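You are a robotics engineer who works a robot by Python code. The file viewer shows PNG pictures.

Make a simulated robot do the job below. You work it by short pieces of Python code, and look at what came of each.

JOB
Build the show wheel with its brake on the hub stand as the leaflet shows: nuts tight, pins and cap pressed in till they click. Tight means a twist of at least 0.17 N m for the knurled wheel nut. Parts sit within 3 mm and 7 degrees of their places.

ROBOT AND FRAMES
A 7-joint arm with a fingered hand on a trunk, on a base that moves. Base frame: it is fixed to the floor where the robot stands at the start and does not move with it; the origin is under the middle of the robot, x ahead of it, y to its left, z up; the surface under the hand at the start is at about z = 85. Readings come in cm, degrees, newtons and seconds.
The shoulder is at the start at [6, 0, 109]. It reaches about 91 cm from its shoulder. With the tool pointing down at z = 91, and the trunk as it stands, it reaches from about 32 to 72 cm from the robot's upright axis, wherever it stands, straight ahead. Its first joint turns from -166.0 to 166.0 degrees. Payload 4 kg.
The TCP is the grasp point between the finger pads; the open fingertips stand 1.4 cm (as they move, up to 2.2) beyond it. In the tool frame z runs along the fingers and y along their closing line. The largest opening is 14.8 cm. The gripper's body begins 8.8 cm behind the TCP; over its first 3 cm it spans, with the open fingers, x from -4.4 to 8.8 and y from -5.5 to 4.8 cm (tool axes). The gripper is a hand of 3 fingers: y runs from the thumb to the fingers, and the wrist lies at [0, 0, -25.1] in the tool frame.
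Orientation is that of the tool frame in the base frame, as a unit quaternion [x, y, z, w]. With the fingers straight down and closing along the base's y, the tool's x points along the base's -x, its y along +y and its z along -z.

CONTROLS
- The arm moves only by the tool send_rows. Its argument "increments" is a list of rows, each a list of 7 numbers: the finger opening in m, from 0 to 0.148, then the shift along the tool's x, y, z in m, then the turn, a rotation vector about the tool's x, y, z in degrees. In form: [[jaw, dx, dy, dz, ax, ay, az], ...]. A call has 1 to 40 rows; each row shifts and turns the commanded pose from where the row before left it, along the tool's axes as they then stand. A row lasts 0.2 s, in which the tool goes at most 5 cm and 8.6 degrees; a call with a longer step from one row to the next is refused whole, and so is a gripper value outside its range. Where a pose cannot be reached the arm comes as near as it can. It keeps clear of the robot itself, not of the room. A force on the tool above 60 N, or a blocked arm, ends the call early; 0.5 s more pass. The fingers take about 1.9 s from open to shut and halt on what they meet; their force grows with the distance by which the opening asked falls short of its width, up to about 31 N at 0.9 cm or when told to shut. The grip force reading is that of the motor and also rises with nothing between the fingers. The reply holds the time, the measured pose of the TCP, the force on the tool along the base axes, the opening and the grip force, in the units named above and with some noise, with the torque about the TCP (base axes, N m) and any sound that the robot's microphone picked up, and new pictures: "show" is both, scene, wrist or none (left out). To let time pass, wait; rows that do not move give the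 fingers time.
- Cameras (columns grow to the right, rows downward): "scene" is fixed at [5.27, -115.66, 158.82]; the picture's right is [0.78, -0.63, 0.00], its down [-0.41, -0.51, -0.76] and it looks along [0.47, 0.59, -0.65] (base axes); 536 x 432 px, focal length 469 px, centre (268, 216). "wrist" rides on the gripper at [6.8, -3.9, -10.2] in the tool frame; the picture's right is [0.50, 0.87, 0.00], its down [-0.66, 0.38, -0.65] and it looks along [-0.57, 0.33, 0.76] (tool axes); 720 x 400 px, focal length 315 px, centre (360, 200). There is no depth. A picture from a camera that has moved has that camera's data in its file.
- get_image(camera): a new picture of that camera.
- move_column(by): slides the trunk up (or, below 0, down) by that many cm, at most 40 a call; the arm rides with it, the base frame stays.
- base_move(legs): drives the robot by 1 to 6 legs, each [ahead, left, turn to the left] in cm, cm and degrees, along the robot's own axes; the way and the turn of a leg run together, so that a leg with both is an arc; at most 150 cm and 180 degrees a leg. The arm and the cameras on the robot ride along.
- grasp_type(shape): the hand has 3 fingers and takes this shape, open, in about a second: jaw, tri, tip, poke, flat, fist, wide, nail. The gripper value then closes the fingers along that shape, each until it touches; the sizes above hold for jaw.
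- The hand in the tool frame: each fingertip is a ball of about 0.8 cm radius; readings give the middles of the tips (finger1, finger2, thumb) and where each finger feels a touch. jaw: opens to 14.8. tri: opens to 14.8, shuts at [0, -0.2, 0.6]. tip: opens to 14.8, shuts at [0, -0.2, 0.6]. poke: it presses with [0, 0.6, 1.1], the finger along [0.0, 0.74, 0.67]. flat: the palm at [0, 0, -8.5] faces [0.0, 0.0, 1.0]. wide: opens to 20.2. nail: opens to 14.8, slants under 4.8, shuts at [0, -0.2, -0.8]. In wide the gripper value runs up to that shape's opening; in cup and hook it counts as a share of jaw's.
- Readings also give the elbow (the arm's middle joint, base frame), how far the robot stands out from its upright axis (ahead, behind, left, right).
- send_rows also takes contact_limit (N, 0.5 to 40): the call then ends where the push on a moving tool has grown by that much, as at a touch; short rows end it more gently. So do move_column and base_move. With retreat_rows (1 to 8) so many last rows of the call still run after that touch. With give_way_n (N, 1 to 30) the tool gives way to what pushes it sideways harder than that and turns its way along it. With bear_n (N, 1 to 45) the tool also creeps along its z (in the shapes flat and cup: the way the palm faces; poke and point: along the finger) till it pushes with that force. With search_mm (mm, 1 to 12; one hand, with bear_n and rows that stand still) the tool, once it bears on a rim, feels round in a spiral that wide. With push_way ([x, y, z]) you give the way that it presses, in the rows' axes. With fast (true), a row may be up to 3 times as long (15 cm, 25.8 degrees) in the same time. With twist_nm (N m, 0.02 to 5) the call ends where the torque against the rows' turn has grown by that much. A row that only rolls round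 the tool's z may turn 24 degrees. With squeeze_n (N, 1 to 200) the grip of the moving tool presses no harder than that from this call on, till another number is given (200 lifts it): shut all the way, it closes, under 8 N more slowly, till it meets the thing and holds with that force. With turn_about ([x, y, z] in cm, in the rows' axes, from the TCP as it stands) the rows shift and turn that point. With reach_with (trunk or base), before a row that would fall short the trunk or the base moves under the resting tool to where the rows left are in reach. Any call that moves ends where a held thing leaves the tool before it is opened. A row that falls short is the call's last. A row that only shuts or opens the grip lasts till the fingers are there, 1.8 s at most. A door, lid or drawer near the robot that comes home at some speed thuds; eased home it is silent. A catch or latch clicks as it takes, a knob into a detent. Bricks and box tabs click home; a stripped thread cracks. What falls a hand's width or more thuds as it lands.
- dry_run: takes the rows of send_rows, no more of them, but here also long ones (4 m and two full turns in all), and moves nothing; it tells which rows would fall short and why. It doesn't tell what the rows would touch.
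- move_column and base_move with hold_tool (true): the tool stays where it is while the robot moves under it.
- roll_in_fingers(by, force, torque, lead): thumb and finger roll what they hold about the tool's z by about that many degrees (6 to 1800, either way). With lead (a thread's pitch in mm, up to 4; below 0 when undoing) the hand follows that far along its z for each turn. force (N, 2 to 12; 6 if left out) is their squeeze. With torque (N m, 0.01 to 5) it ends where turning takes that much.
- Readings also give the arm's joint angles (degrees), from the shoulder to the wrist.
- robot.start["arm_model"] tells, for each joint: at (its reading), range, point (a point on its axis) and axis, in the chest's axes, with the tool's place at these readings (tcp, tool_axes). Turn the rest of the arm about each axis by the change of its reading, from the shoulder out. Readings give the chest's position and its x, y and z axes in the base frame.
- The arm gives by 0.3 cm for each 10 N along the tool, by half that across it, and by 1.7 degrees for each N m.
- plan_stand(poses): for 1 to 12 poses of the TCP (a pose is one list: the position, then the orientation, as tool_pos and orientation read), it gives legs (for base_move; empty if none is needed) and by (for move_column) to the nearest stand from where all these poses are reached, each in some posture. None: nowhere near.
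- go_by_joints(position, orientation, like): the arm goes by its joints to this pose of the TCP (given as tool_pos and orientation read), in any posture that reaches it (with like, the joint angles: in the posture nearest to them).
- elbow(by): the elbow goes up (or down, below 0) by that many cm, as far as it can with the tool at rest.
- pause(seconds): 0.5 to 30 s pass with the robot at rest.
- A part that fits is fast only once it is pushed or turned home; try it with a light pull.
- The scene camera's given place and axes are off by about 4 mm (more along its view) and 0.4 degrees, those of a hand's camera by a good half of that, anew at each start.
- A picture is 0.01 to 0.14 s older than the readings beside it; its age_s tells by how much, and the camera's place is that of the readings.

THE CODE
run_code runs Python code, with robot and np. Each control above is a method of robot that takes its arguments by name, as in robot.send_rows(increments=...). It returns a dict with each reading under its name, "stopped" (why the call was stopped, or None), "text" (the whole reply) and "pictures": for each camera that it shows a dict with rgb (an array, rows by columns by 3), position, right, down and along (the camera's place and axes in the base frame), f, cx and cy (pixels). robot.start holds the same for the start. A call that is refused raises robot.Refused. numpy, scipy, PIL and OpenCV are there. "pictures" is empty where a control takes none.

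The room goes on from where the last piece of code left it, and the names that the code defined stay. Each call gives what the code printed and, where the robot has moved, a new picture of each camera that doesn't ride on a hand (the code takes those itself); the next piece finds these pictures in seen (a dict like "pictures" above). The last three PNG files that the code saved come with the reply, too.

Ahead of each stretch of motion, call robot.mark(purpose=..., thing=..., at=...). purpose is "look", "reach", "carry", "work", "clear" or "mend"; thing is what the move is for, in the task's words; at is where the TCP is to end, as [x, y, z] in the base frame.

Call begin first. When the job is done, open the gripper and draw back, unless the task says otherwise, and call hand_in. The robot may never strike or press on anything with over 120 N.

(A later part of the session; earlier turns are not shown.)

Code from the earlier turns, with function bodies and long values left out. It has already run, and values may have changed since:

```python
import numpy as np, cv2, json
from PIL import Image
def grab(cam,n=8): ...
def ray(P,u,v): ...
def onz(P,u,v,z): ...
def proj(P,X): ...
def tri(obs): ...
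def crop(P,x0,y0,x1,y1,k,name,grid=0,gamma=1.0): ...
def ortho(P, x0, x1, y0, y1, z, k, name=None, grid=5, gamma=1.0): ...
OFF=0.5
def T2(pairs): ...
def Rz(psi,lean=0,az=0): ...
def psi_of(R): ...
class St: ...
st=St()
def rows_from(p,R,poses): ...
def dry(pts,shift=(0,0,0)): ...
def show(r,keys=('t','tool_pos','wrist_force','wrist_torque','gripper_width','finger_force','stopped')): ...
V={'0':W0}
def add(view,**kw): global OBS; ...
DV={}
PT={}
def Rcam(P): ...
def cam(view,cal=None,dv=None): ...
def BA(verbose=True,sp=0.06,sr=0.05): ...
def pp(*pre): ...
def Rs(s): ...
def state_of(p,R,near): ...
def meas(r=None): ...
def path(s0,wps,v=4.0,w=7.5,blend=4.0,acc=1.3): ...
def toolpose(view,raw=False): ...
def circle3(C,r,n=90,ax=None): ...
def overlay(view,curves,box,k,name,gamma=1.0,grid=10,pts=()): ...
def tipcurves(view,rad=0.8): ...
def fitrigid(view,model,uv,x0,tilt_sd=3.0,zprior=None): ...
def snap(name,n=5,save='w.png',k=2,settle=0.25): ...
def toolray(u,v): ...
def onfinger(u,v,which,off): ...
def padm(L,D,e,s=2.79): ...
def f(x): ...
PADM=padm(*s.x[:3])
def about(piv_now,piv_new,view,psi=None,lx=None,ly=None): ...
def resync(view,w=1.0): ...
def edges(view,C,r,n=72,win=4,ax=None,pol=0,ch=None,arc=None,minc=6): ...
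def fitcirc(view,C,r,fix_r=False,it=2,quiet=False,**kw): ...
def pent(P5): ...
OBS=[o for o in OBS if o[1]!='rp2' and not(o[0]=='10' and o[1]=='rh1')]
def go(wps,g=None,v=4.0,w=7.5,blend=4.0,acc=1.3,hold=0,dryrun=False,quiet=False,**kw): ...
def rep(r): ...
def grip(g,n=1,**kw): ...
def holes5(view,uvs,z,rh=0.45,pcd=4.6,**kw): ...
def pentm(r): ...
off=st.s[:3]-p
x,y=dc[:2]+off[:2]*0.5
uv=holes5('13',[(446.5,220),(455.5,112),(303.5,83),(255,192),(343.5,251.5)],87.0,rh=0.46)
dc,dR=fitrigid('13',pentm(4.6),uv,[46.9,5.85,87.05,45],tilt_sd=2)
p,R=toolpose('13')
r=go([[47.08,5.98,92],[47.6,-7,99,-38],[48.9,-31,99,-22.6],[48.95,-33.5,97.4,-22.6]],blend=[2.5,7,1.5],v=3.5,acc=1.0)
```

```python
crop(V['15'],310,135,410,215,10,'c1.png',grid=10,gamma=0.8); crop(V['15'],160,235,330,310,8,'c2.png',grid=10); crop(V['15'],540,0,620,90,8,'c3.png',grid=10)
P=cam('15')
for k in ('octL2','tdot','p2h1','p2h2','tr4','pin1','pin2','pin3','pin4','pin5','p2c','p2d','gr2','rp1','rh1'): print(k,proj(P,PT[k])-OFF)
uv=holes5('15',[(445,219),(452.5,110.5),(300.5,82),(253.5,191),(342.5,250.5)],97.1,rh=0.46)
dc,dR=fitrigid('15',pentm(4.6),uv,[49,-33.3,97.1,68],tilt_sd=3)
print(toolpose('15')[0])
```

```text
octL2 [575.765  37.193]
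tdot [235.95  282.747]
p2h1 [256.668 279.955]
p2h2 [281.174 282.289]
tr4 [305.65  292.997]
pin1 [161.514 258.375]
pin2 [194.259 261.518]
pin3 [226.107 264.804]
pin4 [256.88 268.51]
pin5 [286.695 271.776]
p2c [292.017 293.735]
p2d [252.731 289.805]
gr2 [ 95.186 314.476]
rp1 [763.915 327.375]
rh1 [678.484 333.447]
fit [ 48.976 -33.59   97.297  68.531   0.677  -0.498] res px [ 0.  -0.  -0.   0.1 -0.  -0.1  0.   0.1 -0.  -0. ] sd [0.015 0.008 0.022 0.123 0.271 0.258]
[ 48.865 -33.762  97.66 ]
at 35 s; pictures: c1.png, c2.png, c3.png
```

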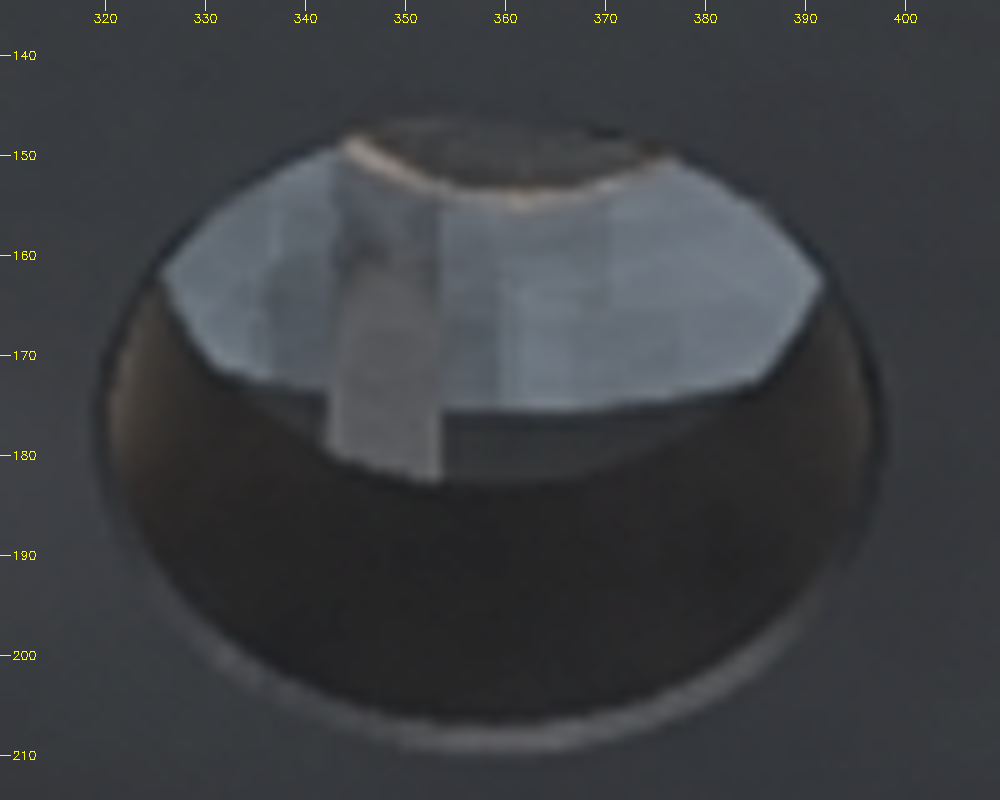

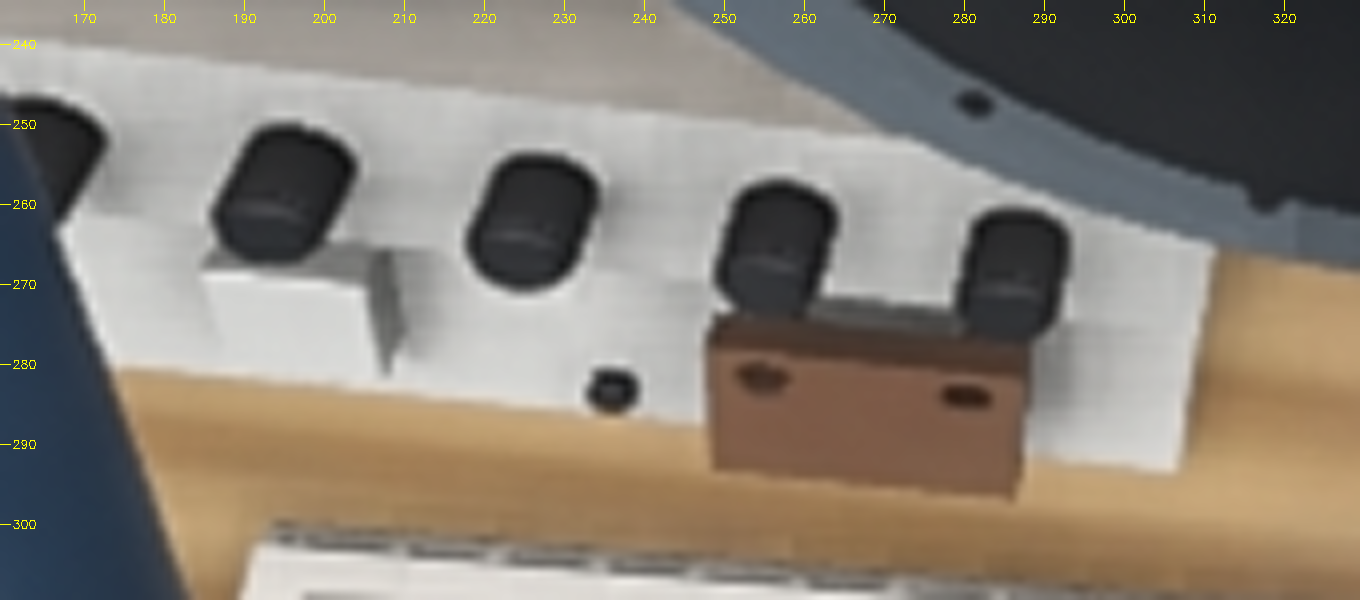

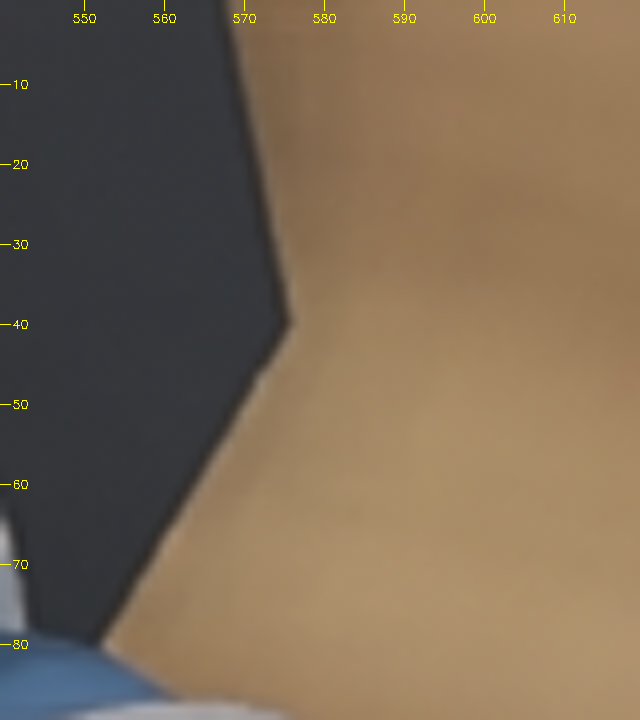

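```python
add('15',octL2=(576,39.7),tdot=(236.1,283.8),p2h1=(255,281.6),p2h2=(280.3,284),tr4=(306.8,293.5),pin2=(193.3,263.7),pin3=(224.7,267),pin4=(255.5,270.3),pin5=(285.5,273.7))
BA(sp=0.15,sr=0.08); pp('stud','spig','gp','oct','b')
HC,_,HA=pent([PT['stud'+k] for k in 'ABCDE']); print(HC,_,HA)
for v in ('0','1','7'):
    for z in (89.2,89.6):
        try: print(v,z,end=' '); fitcirc(v,[HC[0],HC[1],z],5.7,win=4,arc=[(-90,90)] if v!='7' else [(-60,-15),(5,20)],pol=-1)
        except Exception as e: print(e)
def hubcurves(zf=89.4,rf=5.7,rs=1.45,zs=92.9):
    return [circle3([*HC[:2],zf],rf),circle3([*HC[:2],zs],rs)]+[np.array([[*PT['stud'+k][:2],zf],PT['stud'+k]]) for k in 'ABCDE']
overlay('7',hubcurves(),(190,120,420,350),5,'c1.png'); overlay('15',hubcurves(),(300,125,420,225),9,'c2.png',gamma=.8); overlay('9',hubcurves(),(190,120,450,380),4,'c3.png')
dc,dR=fitrigid('15',pentm(4.6),uv,[49,-33.3,97.1,68],tilt_sd=3); print(toolpose('15')[0])
```

```text
w [ 0.076 -0.055 -0.068 -0.261  0.088  0.034] sd [0.144 0.164 0.175 0.132 0.126 0.131]
s [-0.026  0.233 -0.06  -0.162  0.003  0.089]
0 29 rms 0.21 [ 0.04 -0.01  0.05 -0.   -0.05 -0.01] []
1 41 rms 0.25 [-0.02  0.    0.08  0.    0.05  0.01] []
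10 5 rms 0.05 [ 0.04 -0.03  0.09 -0.01 -0.01  0.  ] []
15 9 rms 0.09 [-0.07  0.03 -0.12 -0.    0.01  0.02] []
2 18 rms 0.14 [-0.05  0.09 -0.04 -0.01 -0.01 -0.01] []
3 17 rms 0.14 [ 0.07 -0.   -0.01 -0.02 -0.02 -0.  ] []
4 10 rms 0.15 [-0.02  0.04  0.06  0.01 -0.    0.05] []
6b 14 rms 0.16 [ 0.08  0.01 -0.05  0.01  0.01 -0.04] []
7 9 rms 0.19 [-0.1  -0.08 -0.02  0.03  0.03 -0.  ] []
9 3 rms 0.07 [ 0.04 -0.03 -0.03 -0.01  0.   -0.  ] []
S 46 rms 0.26 0 []
bLi [ 43.17 -30.8   88.42] | bLo [ 40.2  -30.57  88.37] | bRi [ 42.89 -35.16  88.29] | bRo [ 39.92 -34.99  88.41] | gpL [ 40.78 -31.43  91.72] | gpR [ 40.59 -34.22  91.69] | oct4 [ 62.27 -28.85  86.09] | oct5 [ 61.68 -39.47  85.97] | oct6 [ 53.47 -46.42  86.26] | octL1 [ 36.61 -27.2   85.99] | octL2 [ 44.59 -20.26  86.16] | octL3 [ 55.16 -20.89  86.18] | spig [ 49.12 -33.34  92.89] | studA [ 45.25 -35.82  94.35] | studB [ 45.58 -30.46  94.37] | studC [ 50.84 -29.08  94.28] | studD [ 53.74 -33.63  94.3 ] | studE [ 50.31 -37.81  94.24] | 
[ 49.145 -33.361  94.306] 4.6011872980250335 -3.4378452513298314
0 89.2 circ [ 49.07  -33.334  89.2  ] r 5.677 n 32 mad 0.013
0 89.6 circ [ 48.826 -33.288  89.6  ] r 5.622 n 32 mad 0.013
1 89.2 circ [ 49.069 -33.478  89.2  ] r 5.725 n 35 mad 0.007
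1 89.6 circ [ 48.894 -33.76   89.6  ] r 5.670 n 35 mad 0.007
7 89.2 circ [ 49.911 -33.895  89.2  ] r 4.558 n 8 mad 0.007
7 89.6 circ [ 50.871 -33.974  89.6  ] r 4.253 n 4 mad 0.002
fit [ 49.002 -33.638  97.18   68.524   0.671  -0.475] res px [ 0.  -0.  -0.   0.1 -0.  -0.1  0.   0.1 -0.  -0. ] sd [0.015 0.008 0.022 0.123 0.271 0.258]
[ 48.797 -33.734  97.537]
at 35 s; pictures: c1.png, c2.png, c3.png
```

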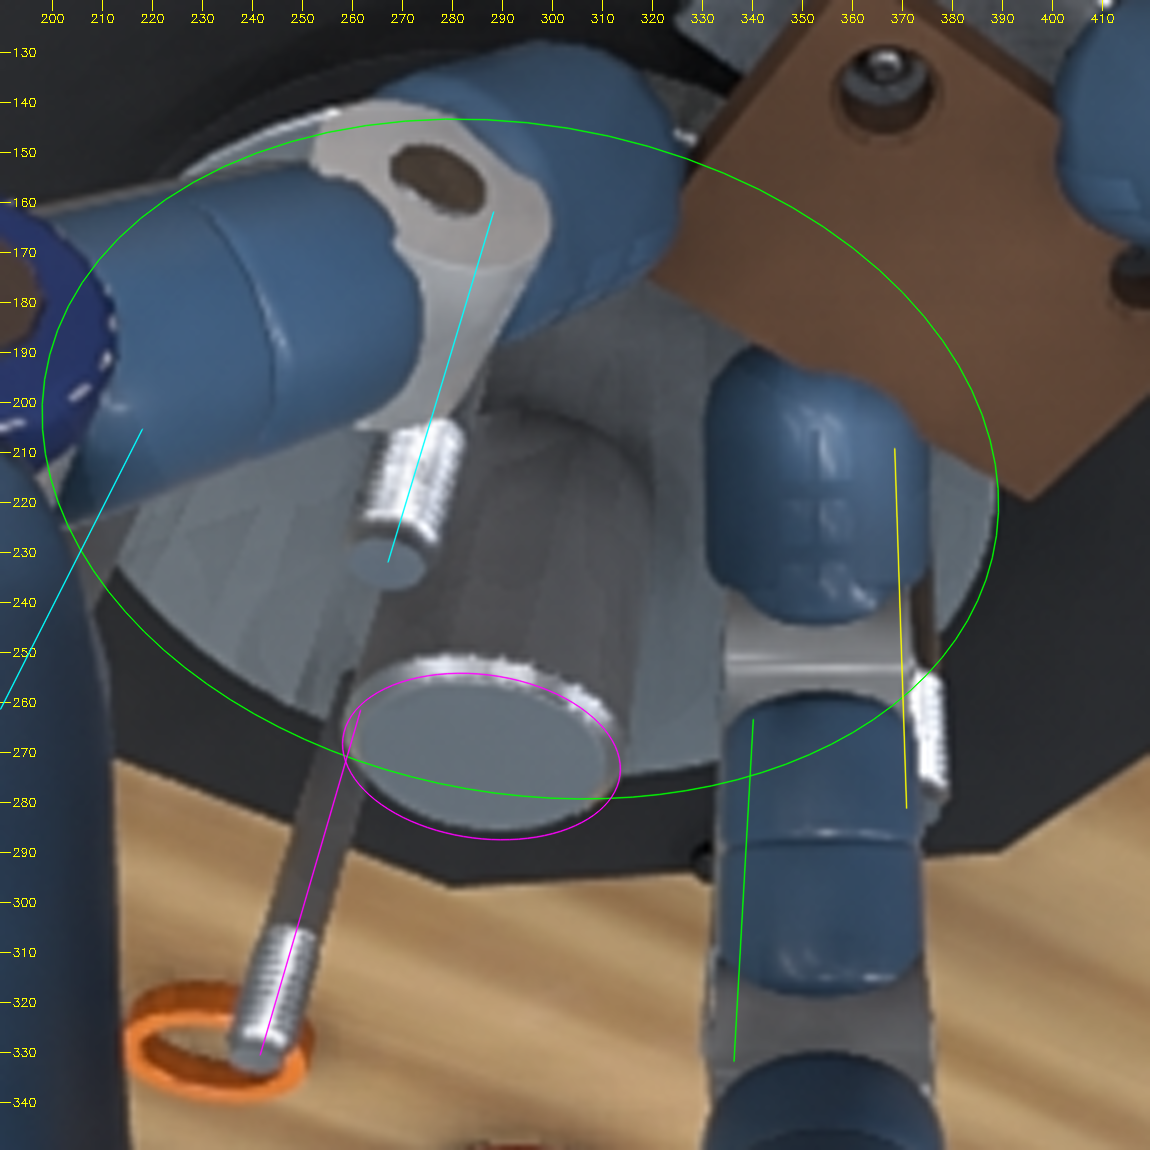

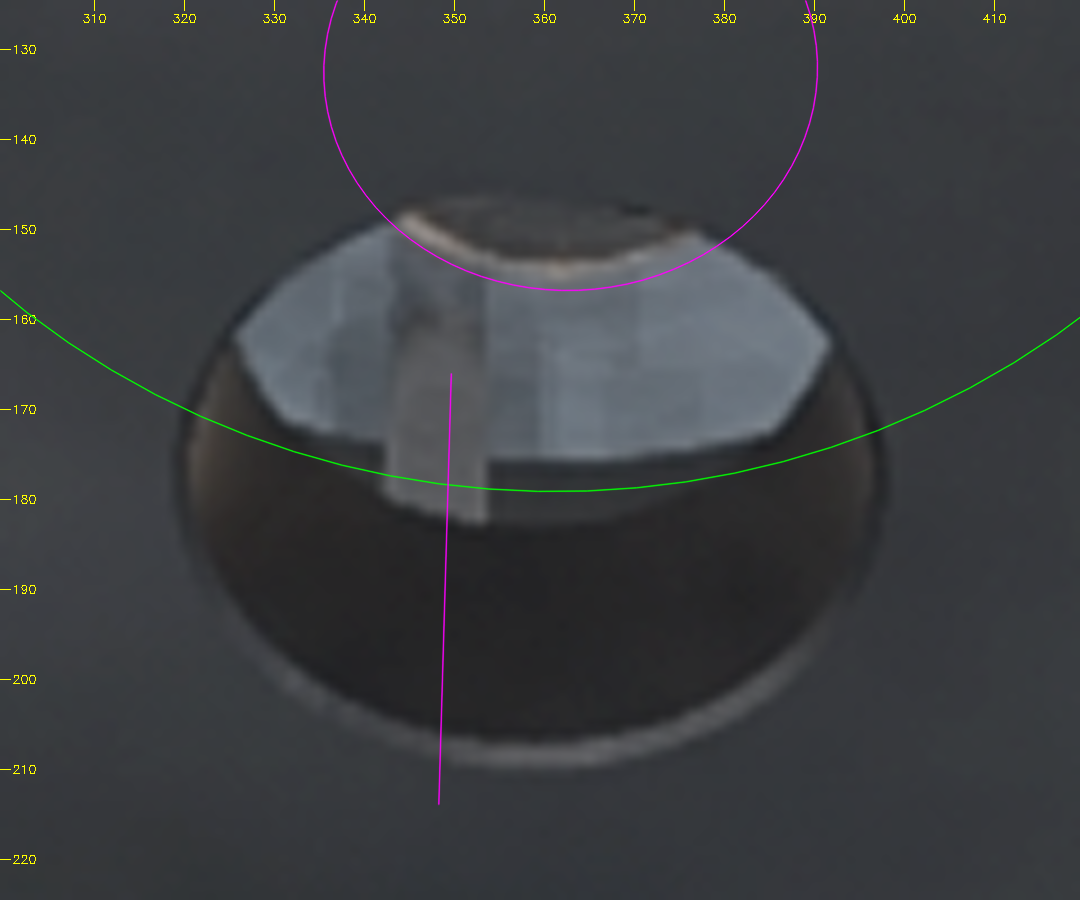

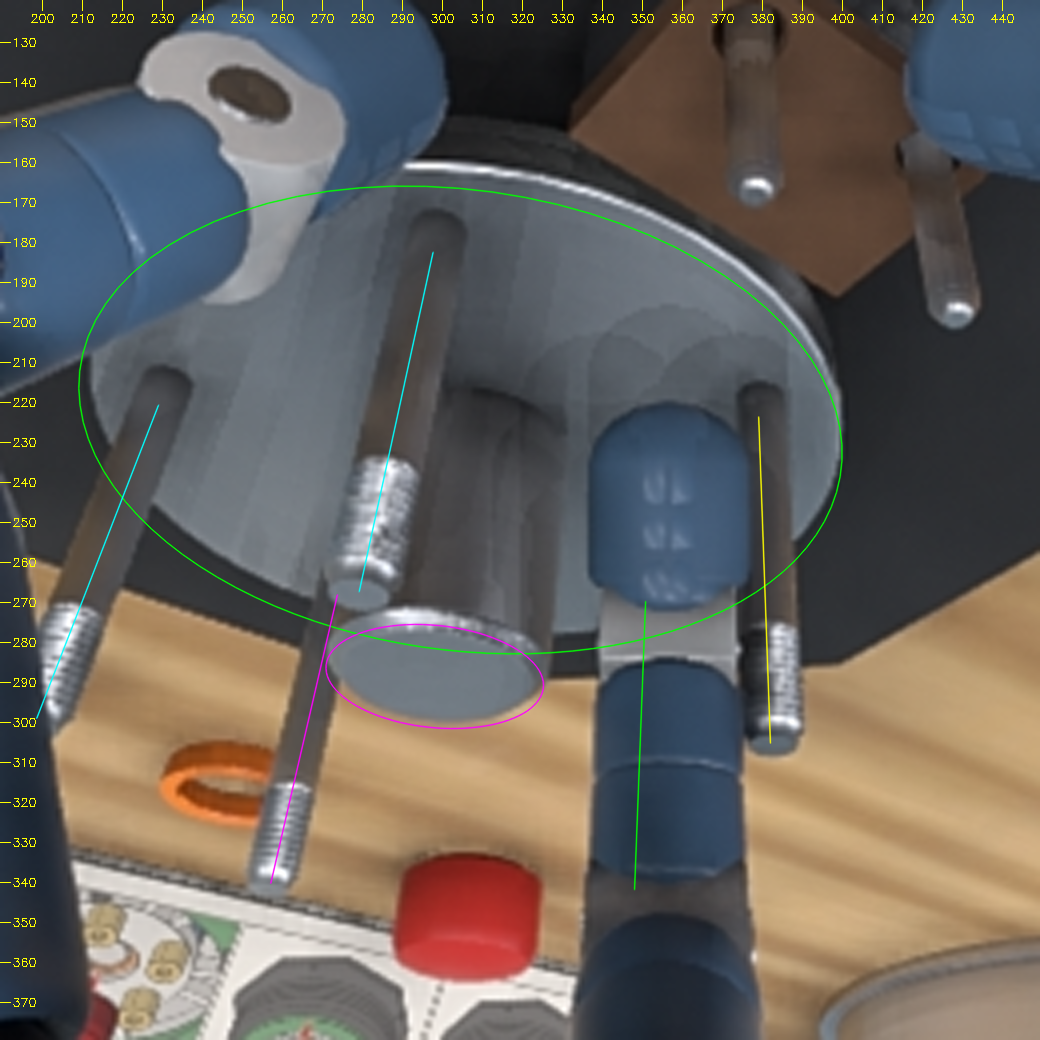

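```python
piv=dc+dR.apply([0,0,-1.8])
a=about(piv,[49.12,-33.43,94.8],'15',lx=-0.4,ly=-0.6); b=a.copy(); b[2]-=1.3; c_=a.copy(); c_[2]-=5.95; print(a)
r=go([a,b],v=0.4,acc=0.3,blend=0.1,contact_limit=4)
if not r['stopped']: r=go([c_],v=0.5,acc=0.4,contact_limit=6)
snap('16')
```

```text
[ 49.069 -33.291  96.822 -22.6    -0.4    -0.6  ]
t 36.1 cmd [ 49.07 -33.29  95.52 -22.6   -0.4   -0.6 ] err [-0.07 -0.13  0.15  0.    0.02  0.44] F [-0.5, -0.2, -6.4] T [0.04, -0.02, 0.05] w 10.58 gf 22.1 q [-49.2, 19.5, -55.1, 123.3, 21.3, 47.7, -86.6] chest [7.32, -33.6, 109.01]
    {'touch': [[4.96, 2.83, 0.56], [-4.89, 2.9, 0.65], [-0.11, -5.62, 0.62]]}
t 38.8 cmd [ 49.07 -33.29  91.32 -22.6   -0.4   -0.6 ] err [-0.09 -0.12 -0.04 -0.24 -0.01  0.33] F [-0.5, -1.6, -5.4] T [-0.03, 0.05, 0.01] w 10.57 gf 22.2 q [-43.3, 24.7, -48.7, 125.5, 27.8, 41.5, -92.0] chest [7.32, -33.6, 109.0]
   STOP stopped in row 10: the force on the tool changed by as much as was asked; the commanded pose now lies on the row's line, as far along as the tool got
    {'touch': [[4.99, 2.83, 0.66], [-4.9, 2.88, 0.64], [-0.04, -5.62, 0.59]]}
at 39 s; pictures: scene, w.png
```

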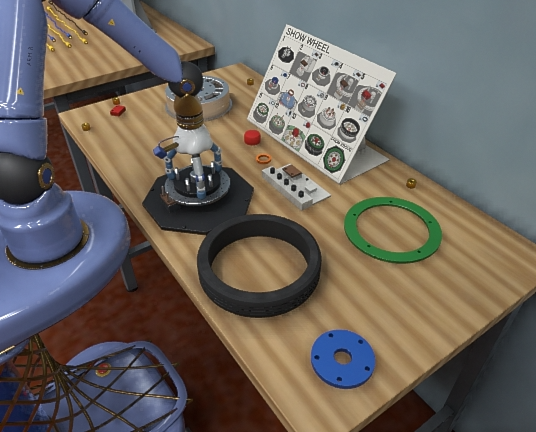

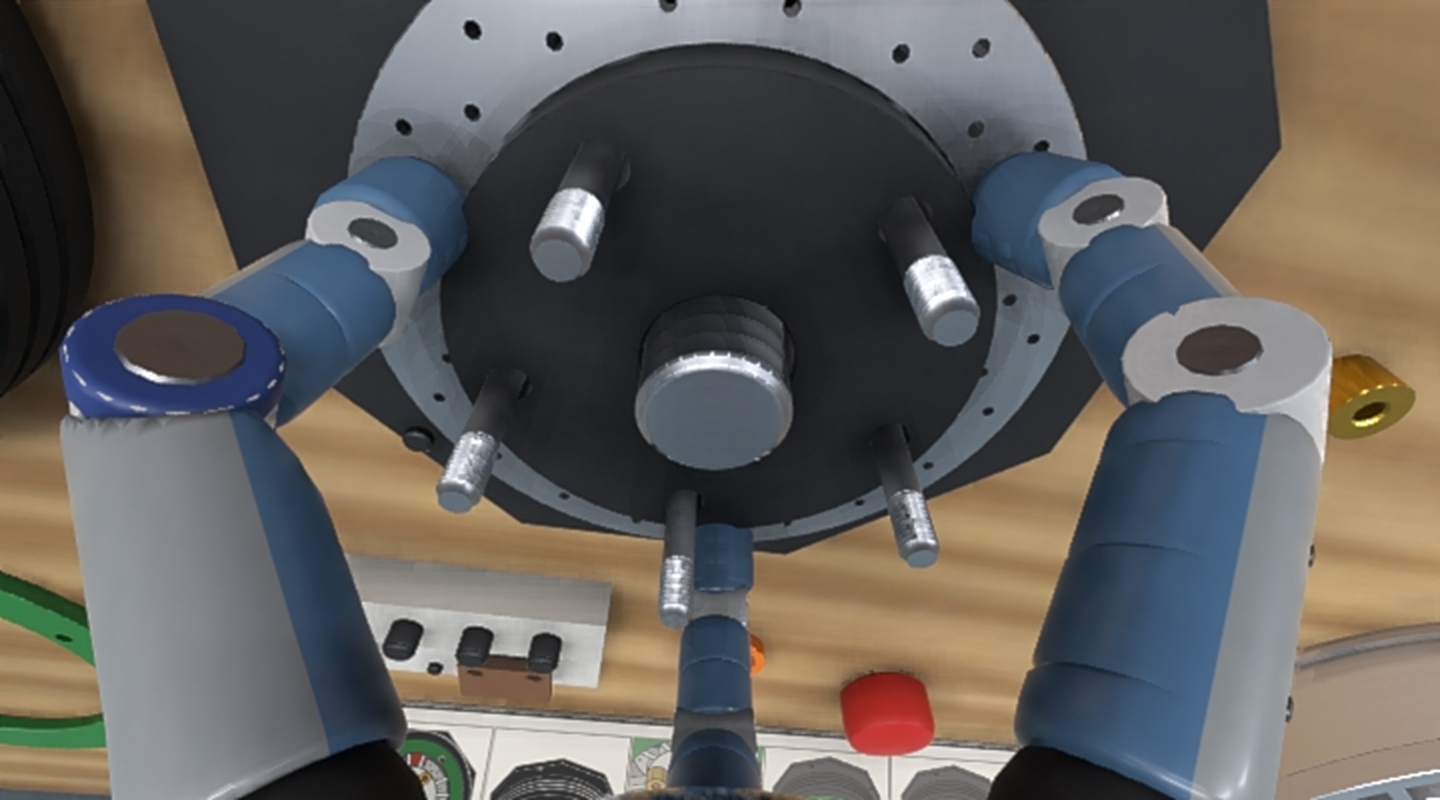

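```python
add('16',octL2=(640.3,73.5),octL3=(524.8,226),oct4=(394,276.3),oct5=(261,260.7),studA=(280.5,129.5),studB=(477.5,163),studC=(460,278.3),studD=(337,309.3),studE=(227.5,250),spig=(357,210),tdot=(217,334),tr4=(298,343.5))
BA(sp=0.15,sr=0.08,verbose=False); pp('p2','stud','spig')
uv=[(301,82.5)]
robot.mark(purpose='clear',thing='brake disc',at=[49.1,-33.3,97.5])
grip(12.6)
pm=(PT['p2h1']+PT['p2h2'])/2; print(pm)
robot.mark(purpose='reach',thing='second brake pad',at=[float(pm[0]+0.75),float(pm[1]-0.15),87.5])
r=go([[49.07,-33.29,98.5,-22.6,0,0],[pm[0]+0.75,pm[1]-0.2,98,-33.4],[pm[0]+0.75,pm[1]-0.2,91.5]],g=[12.6,5.9,5.9],blend=[2.5,5]); snap('17')
```

```text
p2a [ 71.72 -42.99  86.79] | p2b [ 71.95 -38.42  86.84] | p2c [ 75.38 -38.4   86.62] | p2d [ 74.89 -42.99  86.74] | p2h1 [ 72.11 -42.28  87.22] | p2h2 [ 72.26 -39.52  87.2 ] | spig [ 49.05 -33.39  92.91] | studA [ 45.22 -35.83  94.34] | studB [ 45.53 -30.47  94.38] | studC [ 50.8  -29.13  94.33] | studD [ 53.69 -33.68  94.33] | studE [ 50.24 -37.86  94.34] | 
t 40.2 cmd [ 49.07 -33.29  91.32 -22.6   -0.4   -0.6 ] err [-0.08 -0.11 -0.06 -0.24  0.11  0.31] F [0.03, 0.15, -0.87] T [-0.01, 0.01, -0.02] w 12.59 gf 0.1 q [-43.1, 24.7, -48.6, 125.5, 28.0, 41.4, -92.1] chest [7.29, -33.6, 109.01]
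   tips [[6.21, 3.65, 0.62], [-6.13, 3.6, 0.58], [-0.04, -7.17, 0.6]] r [7.2  7.11 7.17]
[ 72.19  -40.901  87.208]
t 43.0 cmd [ 72.94 -41.1   91.5  -33.4    0.     0.  ] err [-0.03 -0.32  0.04  0.05 -0.12  0.4 ] F [0.2, -0.1, 0.1] T [0.0, 0.0, 0.01] w 5.91 gf 0.0 q [-12.1, 59.4, -41.3, 60.2, 37.0, 72.2, -82.0] chest [7.3, -33.6, 109.01]
at 43 s; pictures: scene, w.png
```

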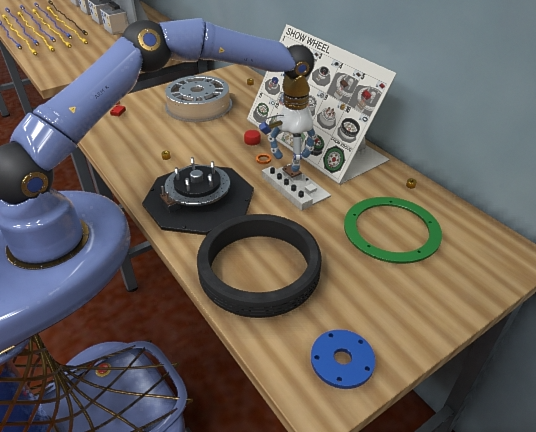

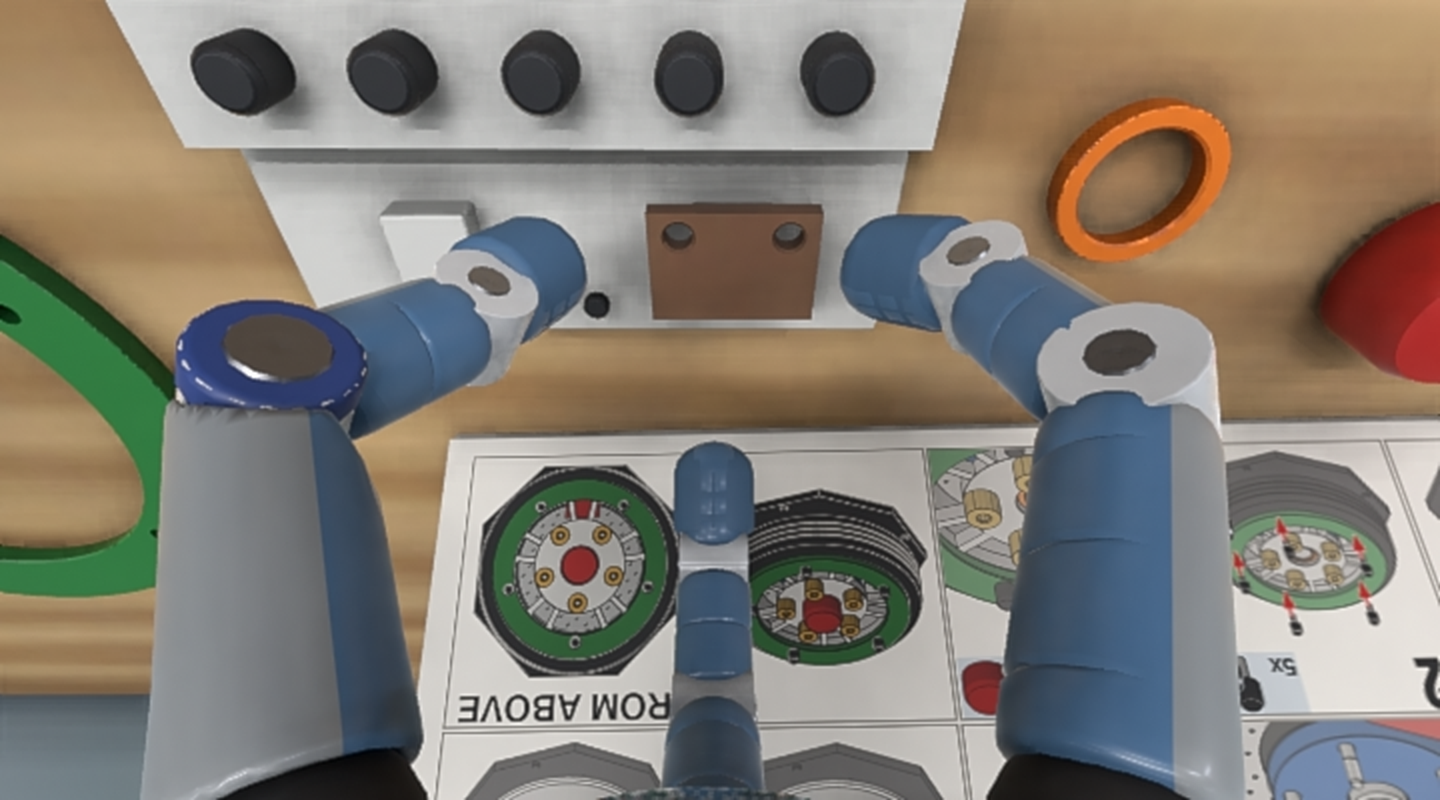

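```python
def corner(view,uv,win=3):
    g=cv2.cvtColor(V[view]['rgb'],cv2.COLOR_RGB2GRAY); c=np.float32([[uv]]); cv2.cornerSubPix(g,c,(win,win),(-1,-1),(3,30,0.01)); return c[0,0]
crop(V['17'],300,60,480,175,8,'c1.png',grid=10)
P=cam('17'); hs=[]
for u,v in [(339,117.5),(394.5,117.3)]:
    C,r_=fitcirc('17',onz(P,u,v,87.2),0.38,win=3,pol=1,minc=2,n=40,it=3); hs.append(proj(P,C)-OFF)
print(hs)
P4=cam('4'); hs4=[]
for u,v in [(326,162.5),(394.7,162.5)]:
    C,r_=fitcirc('4',onz(P4,u,v,87.2),0.38,win=3,pol=1,minc=2,n=40,it=3); hs4.append(proj(P4,C)-OFF)
print(hs4)
q4,R4=fitrigid('4',[PADM[k] for k in('h1','h2','c','d')],hs4+[(408.4,208.2),(311.8,208.1)],[71.7,-49.2,87.3,-3],tilt_sd=0.1)
q17,R17=fitrigid('17',[PADM[k] for k in('h1','h2','c','d')],hs+[(405.6,159.3),(326.4,159)],[72.2,-41,87.3,-3],tilt_sd=0.1)
d4=q4-toolpose('4')[0]; d17=q17-toolpose('17')[0]; print(d4,d17,d17-d4)
```

```text
circ [ 72.093 -42.098  87.2  ] r 0.384 n 40 mad 0.013
circ [ 72.27  -39.329  87.2  ] r 0.388 n 40 mad 0.013
[array([338.631, 117.257]), array([394.094, 117.367])]
circ [ 71.736 -50.501  87.2  ] r 0.368 n 40 mad 0.007
circ [ 71.896 -47.75   87.2  ] r 0.374 n 39 mad 0.009
[array([325.745, 162.13 ]), array([394.251, 162.005])]
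fit [ 71.839 -49.125  87.173  -3.38    0.005  -0.012] res px [-0.3  0.1  0.4  0.1 -0.2 -0.2  0.1 -0. ] sd [0.036 0.011 0.046 0.261 0.099 0.099]
fit [ 72.219 -40.703  87.12   -3.441   0.016   0.002] res px [ 0.2  0.   0.2 -0.2 -0.3 -0.2 -0.1  0.3] sd [0.043 0.012 0.075 0.299 0.099 0.1  ]
[-0.737  0.2   -0.353] [-0.645  0.564 -4.436] [ 0.092  0.364 -4.083]
at 43 s; pictures: c1.png
```

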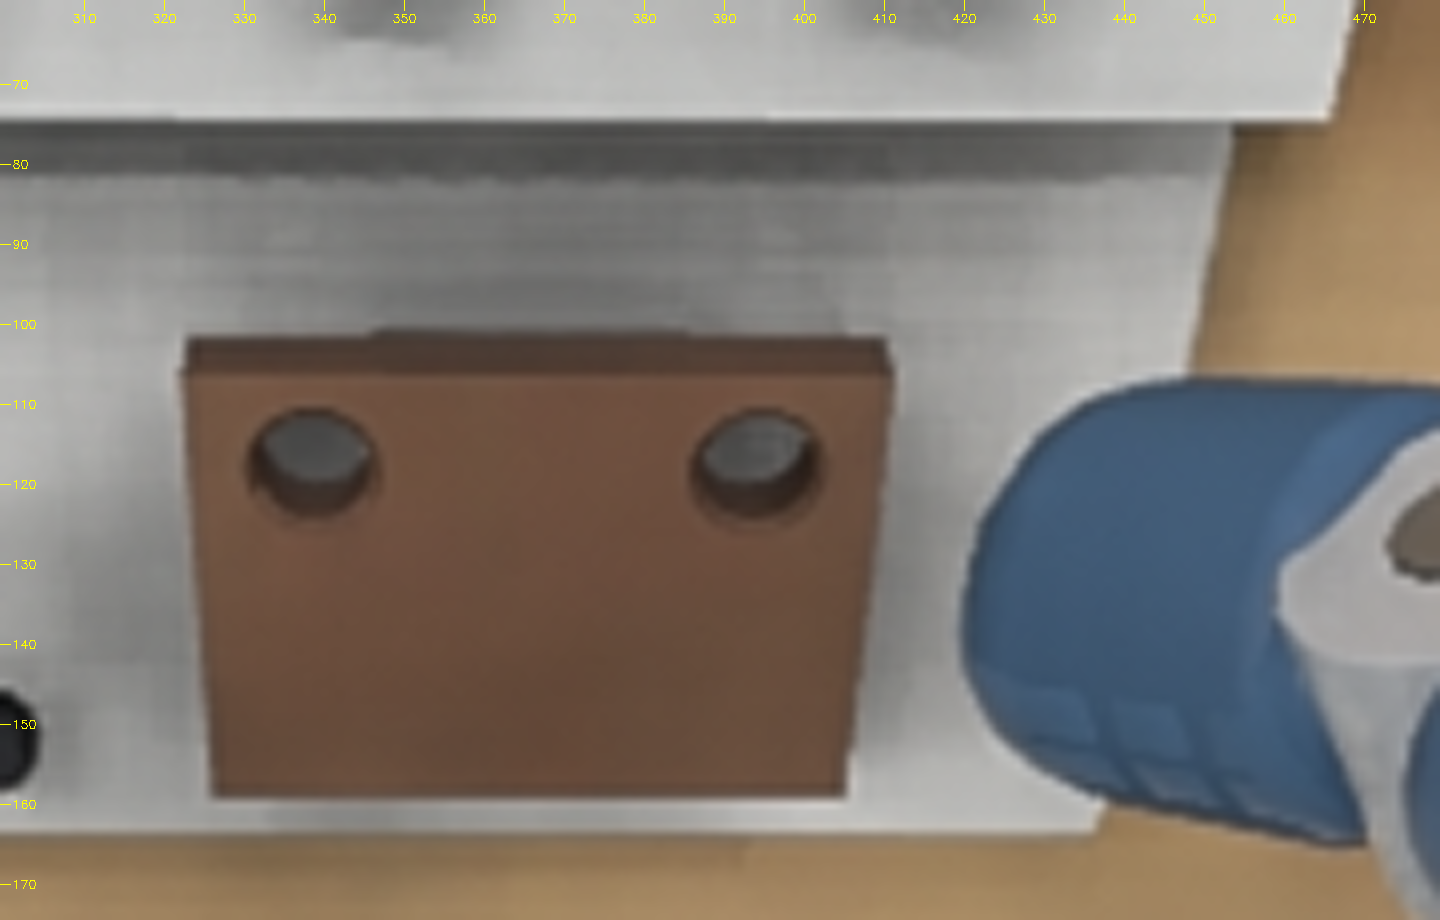

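```python
t=st.s[:3]+np.array([0.15,0.35,-4.08])
r=go([[t[0],t[1],t[2]+2.5],t],blend=1,v=2,contact_limit=4)
if not r['stopped']:
    snap('18',save=None); r=grip(0,n=3,squeeze_n=10); snap('19',save=None)
    a=crop(V['18'],230,80,500,270,4,None,grid=10); b=crop(V['19'],230,80,500,270,4,None,grid=10); Image.fromarray(np.vstack([a,b])).save('c1.png')
```

```text
t 45.0 cmd [ 73.09 -40.75  87.42 -33.4    0.     0.  ] err [-0.07 -0.25  0.22  0.05  0.1   0.33] F [0.5, -0.3, -1.2] T [0.01, -0.01, 0.02] w 5.91 gf 0.1 q [-12.9, 62.4, -41.4, 62.3, 39.5, 68.1, -83.3] chest [7.31, -33.6, 108.99]
t 46.5 cmd [ 73.09 -40.75  87.42 -33.4    0.     0.  ] err [-0.07 -0.22  0.26  0.05  0.1   0.33] F [0.03, -0.29, 0.32] T [0.02, -0.02, -0.01] w 3.26 gf 9.2 q [-12.9, 62.4, -41.4, 62.3, 39.5, 68.1, -83.3] chest [7.3, -33.6, 108.99]
    {'touch': [[1.61, 1.2, 0.47], [-1.47, 0.99, 0.6], [0.05, -1.59, 0.49]]}
   tips [[2.22, 1.12, 0.57], [-2.1, 1.1, 0.59], [-0.01, -2.0, 0.54]] r [2.49 2.37 2.  ]
at 46 s; pictures: scene, c1.png
```

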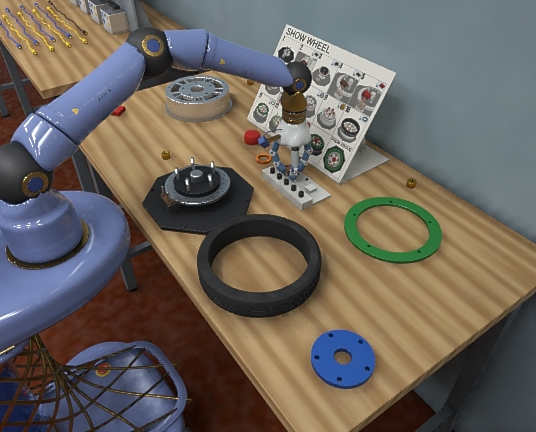

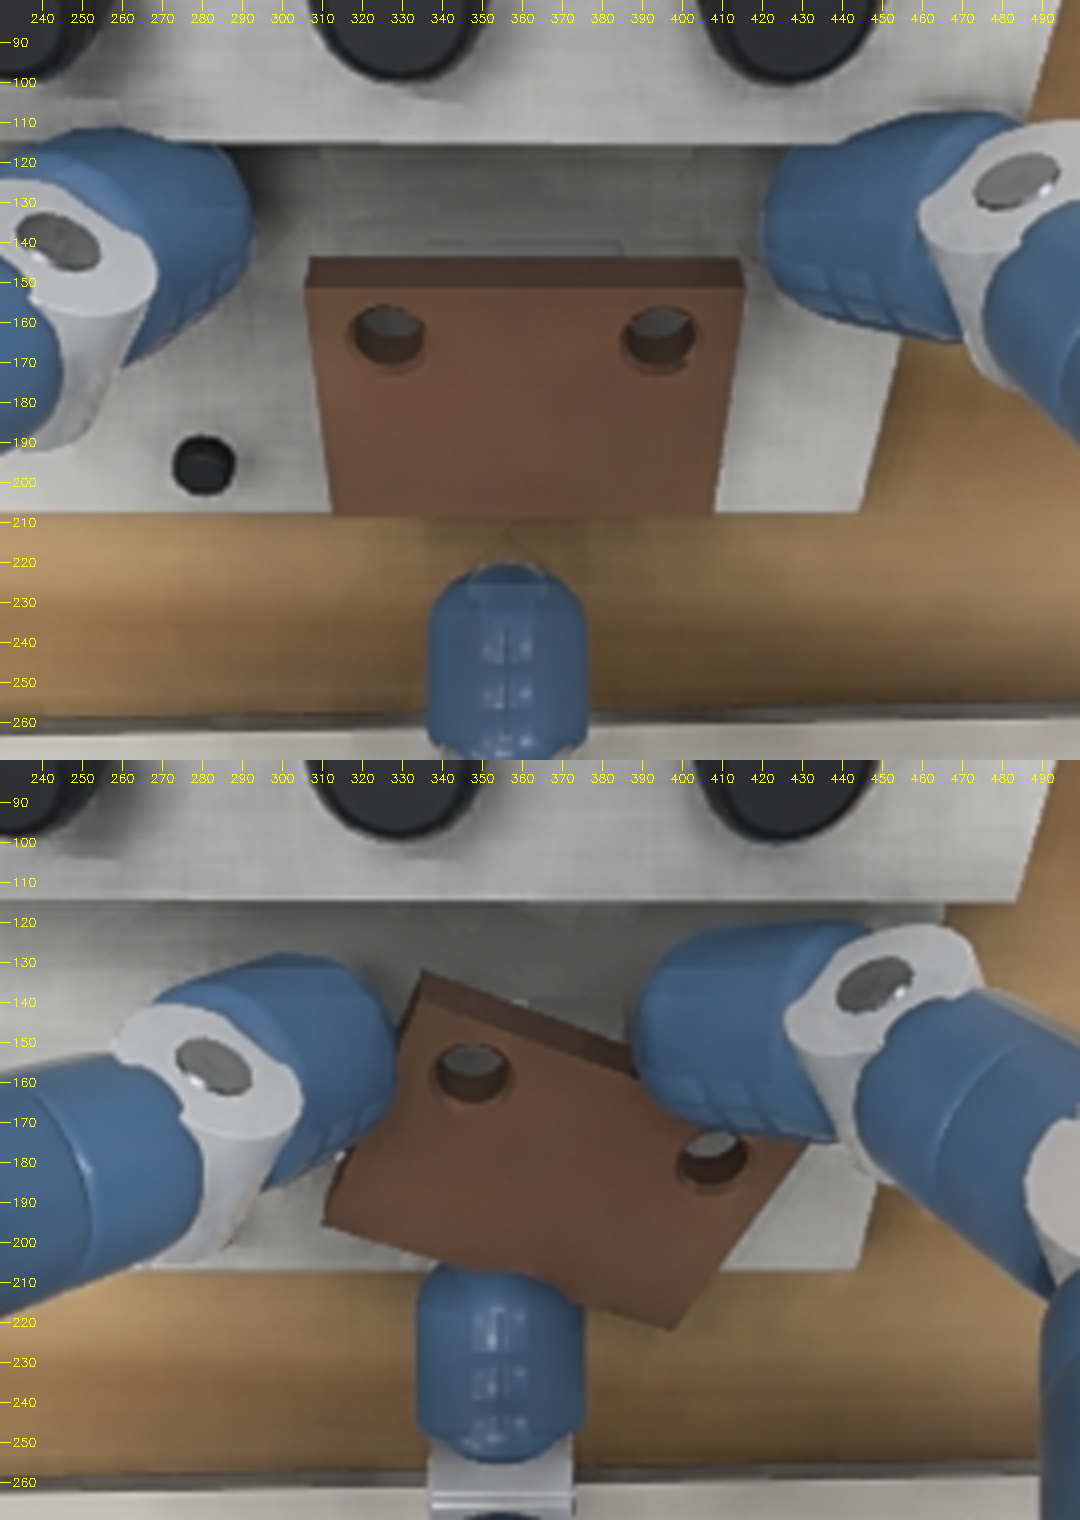

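```python
robot.mark(purpose='carry',thing='second brake pad',at=[41.9,-33.4,91.9])
s=st.s
r=go([[s[0],s[1],93.5],[60,-38,98.7,-22,2,0.5],[43,-33.6,98.7,-6,5,1],[41.8,-33.4,95.8,-5,5,1]],blend=[3,8,1.5]); snap('20'); print(r['fingertips'])
crop(V['20'],310,60,470,240,7,'c1.png',grid=10)
```

```text
t 49.6 cmd [ 41.8 -33.4  95.8  -5.    5.    1. ] err [ 0.07 -0.08  0.21 -0.16 -0.01  0.27] F [-0.9, 0.0, 0.7] T [-0.01, 0.03, 0.02] w 3.08 gf 3.9 q [-52.5, -3.6, -51.7, 140.8, -2.7, 36.4, -82.3] chest [7.28, -33.61, 109.04]
    {'touch': [[1.76, 0.94, 0.45], [-1.35, 0.89, 0.4], None]}
[[1.92, 0.95, 0.49], [-1.73, 0.93, 0.39], [-0.01, -1.98, 0.52]]
at 50 s; pictures: scene, w.png, c1.png
```

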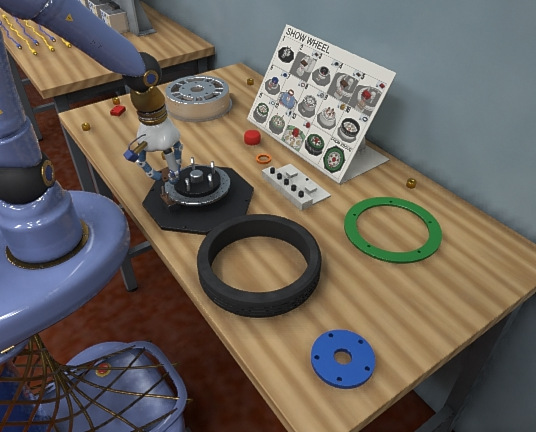

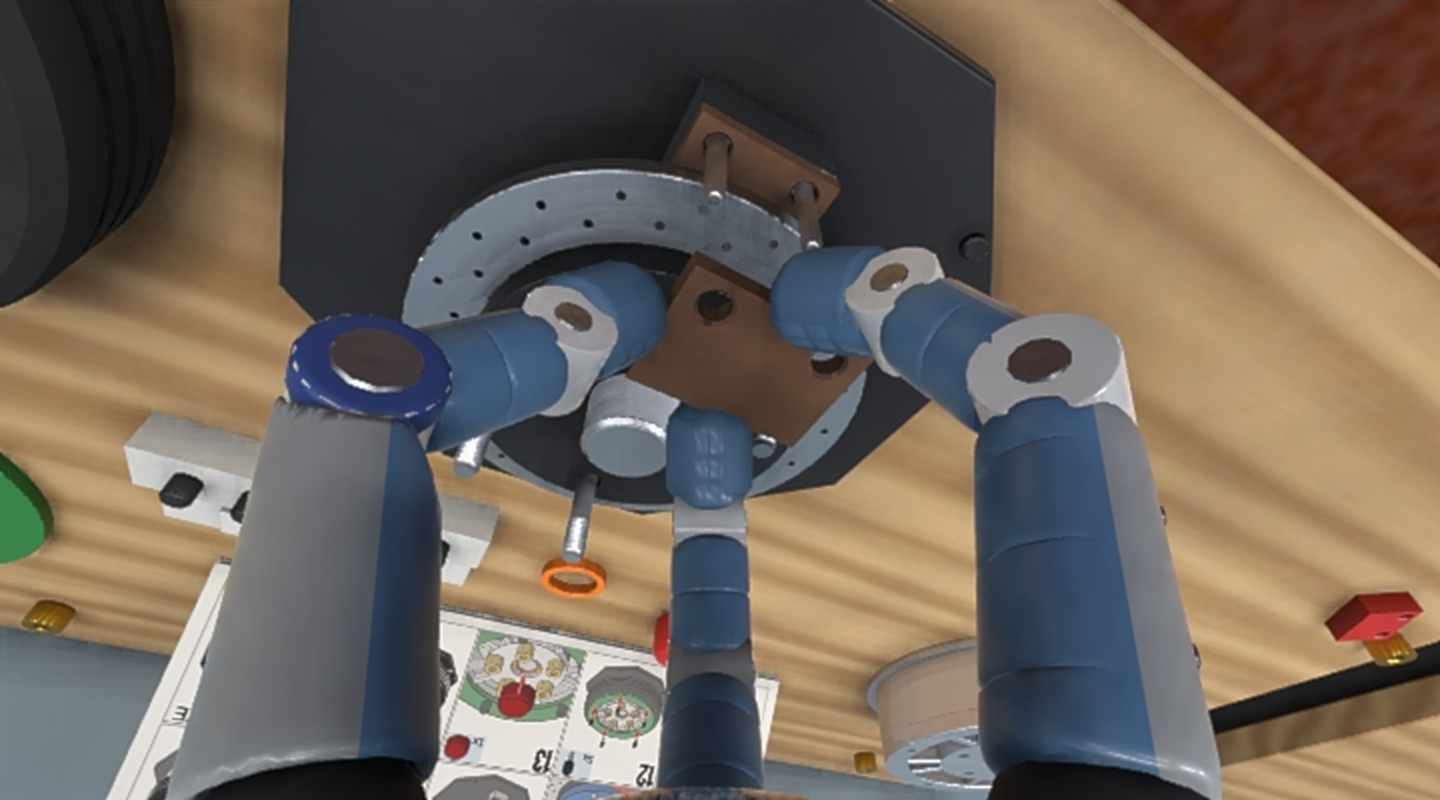

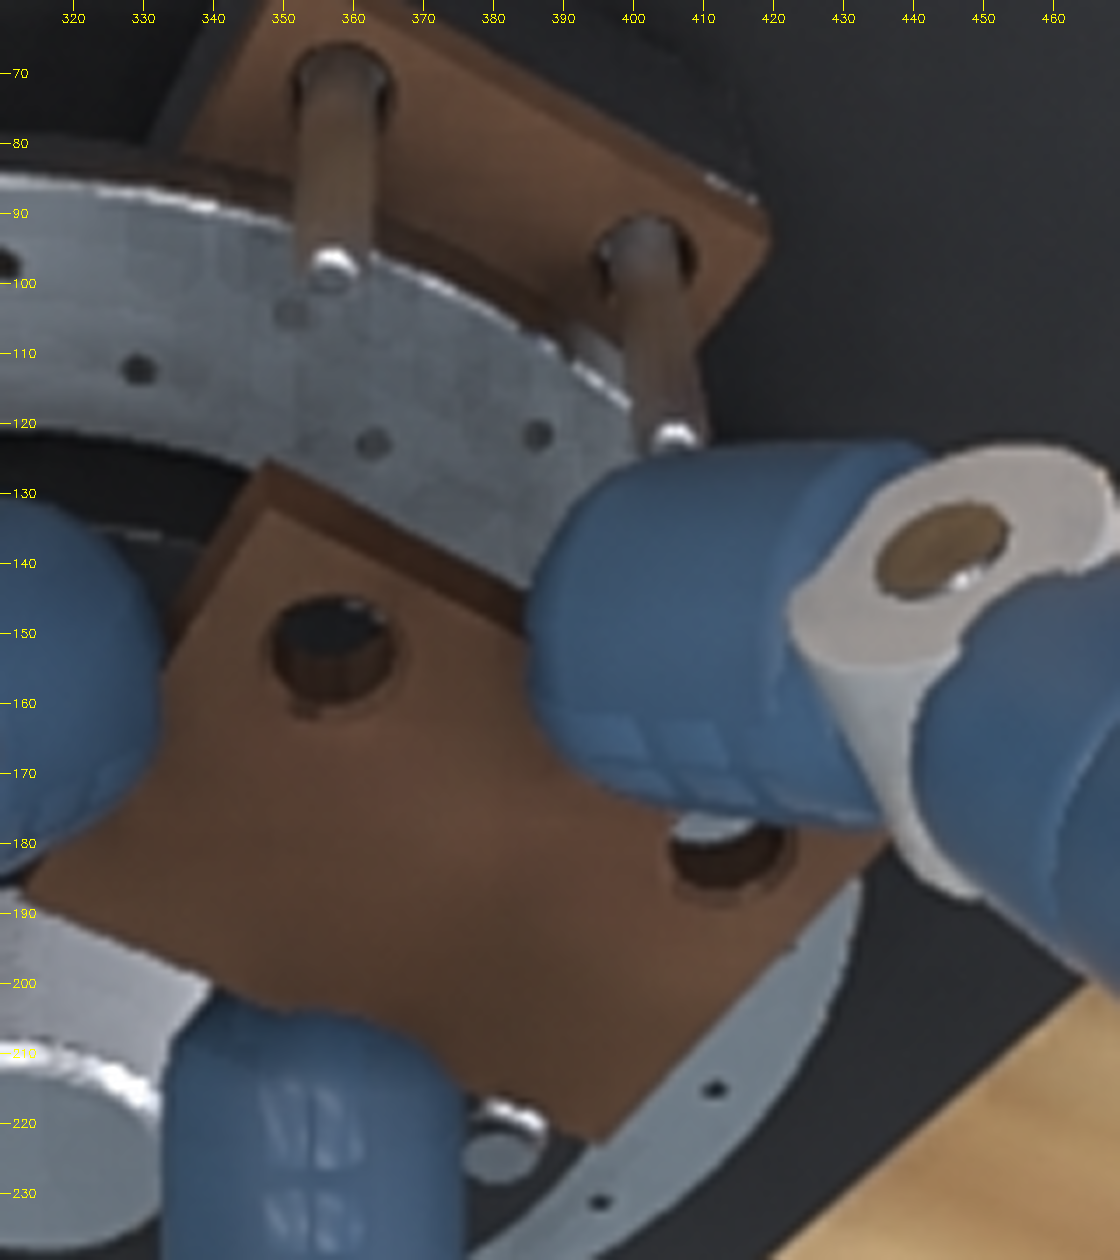

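```python
add('20',gpR=(357,99.2),gpL=(405.8,123.6),studB=(381,225.2),studD=(286,277.3),studE=(232,233.5),octL1=(497.5,40),oct6=(138.7,144),octL3=(417.5,242),ring=(286.5,289.3))
BA(sp=0.15,sr=0.08,verbose=False); pp('gp'); print(DV['20'],[(o[1],np.round(proj(cam('20'),PT[o[1]])-OFF-o[2:],1).tolist()) for o in OBS if o[0]=='20'])
pq,pR=fitrigid('20',[PADM[k] for k in('a','c','d','h1','h2')],[(348.2,132.3),(395.4,222.8),(312.3,187),(357.4,152.8),(413.6,180.3)],[40.7,-32.9,95.5,-4],tilt_sd=10)
print(toolpose('20')[0])
```

```text
gpL [ 40.75 -31.46  91.73] | gpR [ 40.56 -34.24  91.71] | 
[-0.047 -0.039  0.045  0.003 -0.036  0.003] [('gpR', [0.1, -0.3]), ('gpL', [0.0, 0.2]), ('studB', [-0.1, -0.4]), ('studD', [-0.0, 0.5]), ('studE', [-0.1, 1.0]), ('octL1', [-0.3, -0.0]), ('oct6', [0.4, -1.4]), ('octL3', [-0.2, -0.4]), ('ring', [0.2, 0.7])]
fit [ 40.938 -32.644  95.483  -5.997   0.597  -4.84 ] res px [-0.4 -0.3 -0.2 -0.2  0.2  0.2  0.3  0.   0.1  0.3] sd [0.045 0.021 0.06  0.268 0.53  0.644]
[ 41.776 -33.641  96.039]
at 50 s; pictures: none, as the robot has not moved
```

```python
piv=pq+pR.apply([0,0,-0.22])
a=about(piv,[40.66,-32.85,92.25],'20',psi=-2.7)
r=go([a],v=1.5,acc=0.8); snap('21',save=None); print(r['fingertips']); crop(V['21'],300,90,460,240,8,'c1.png',grid=10)
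```

```text
t 50.6 cmd [ 41.54 -33.57  92.79  -2.7    5.     1.  ] err [ 0.04 -0.05  0.18 -0.05 -0.27  0.15] F [-0.5, -0.4, -0.9] T [0.01, -0.01, 0.0] w 3.25 gf 5.7 q [-50.9, 4.1, -52.6, 143.2, 9.3, 30.1, -97.0] chest [7.3, -33.59, 109.04]
    {'touch': [[1.77, 1.02, 0.48], [-1.3, 0.82, 0.51], [-0.05, -1.47, 0.4]]}
[[2.11, 0.95, 0.52], [-2.02, 0.87, 0.43], [-0.01, -1.88, 0.43]]
at 51 s; pictures: scene, c1.png
```

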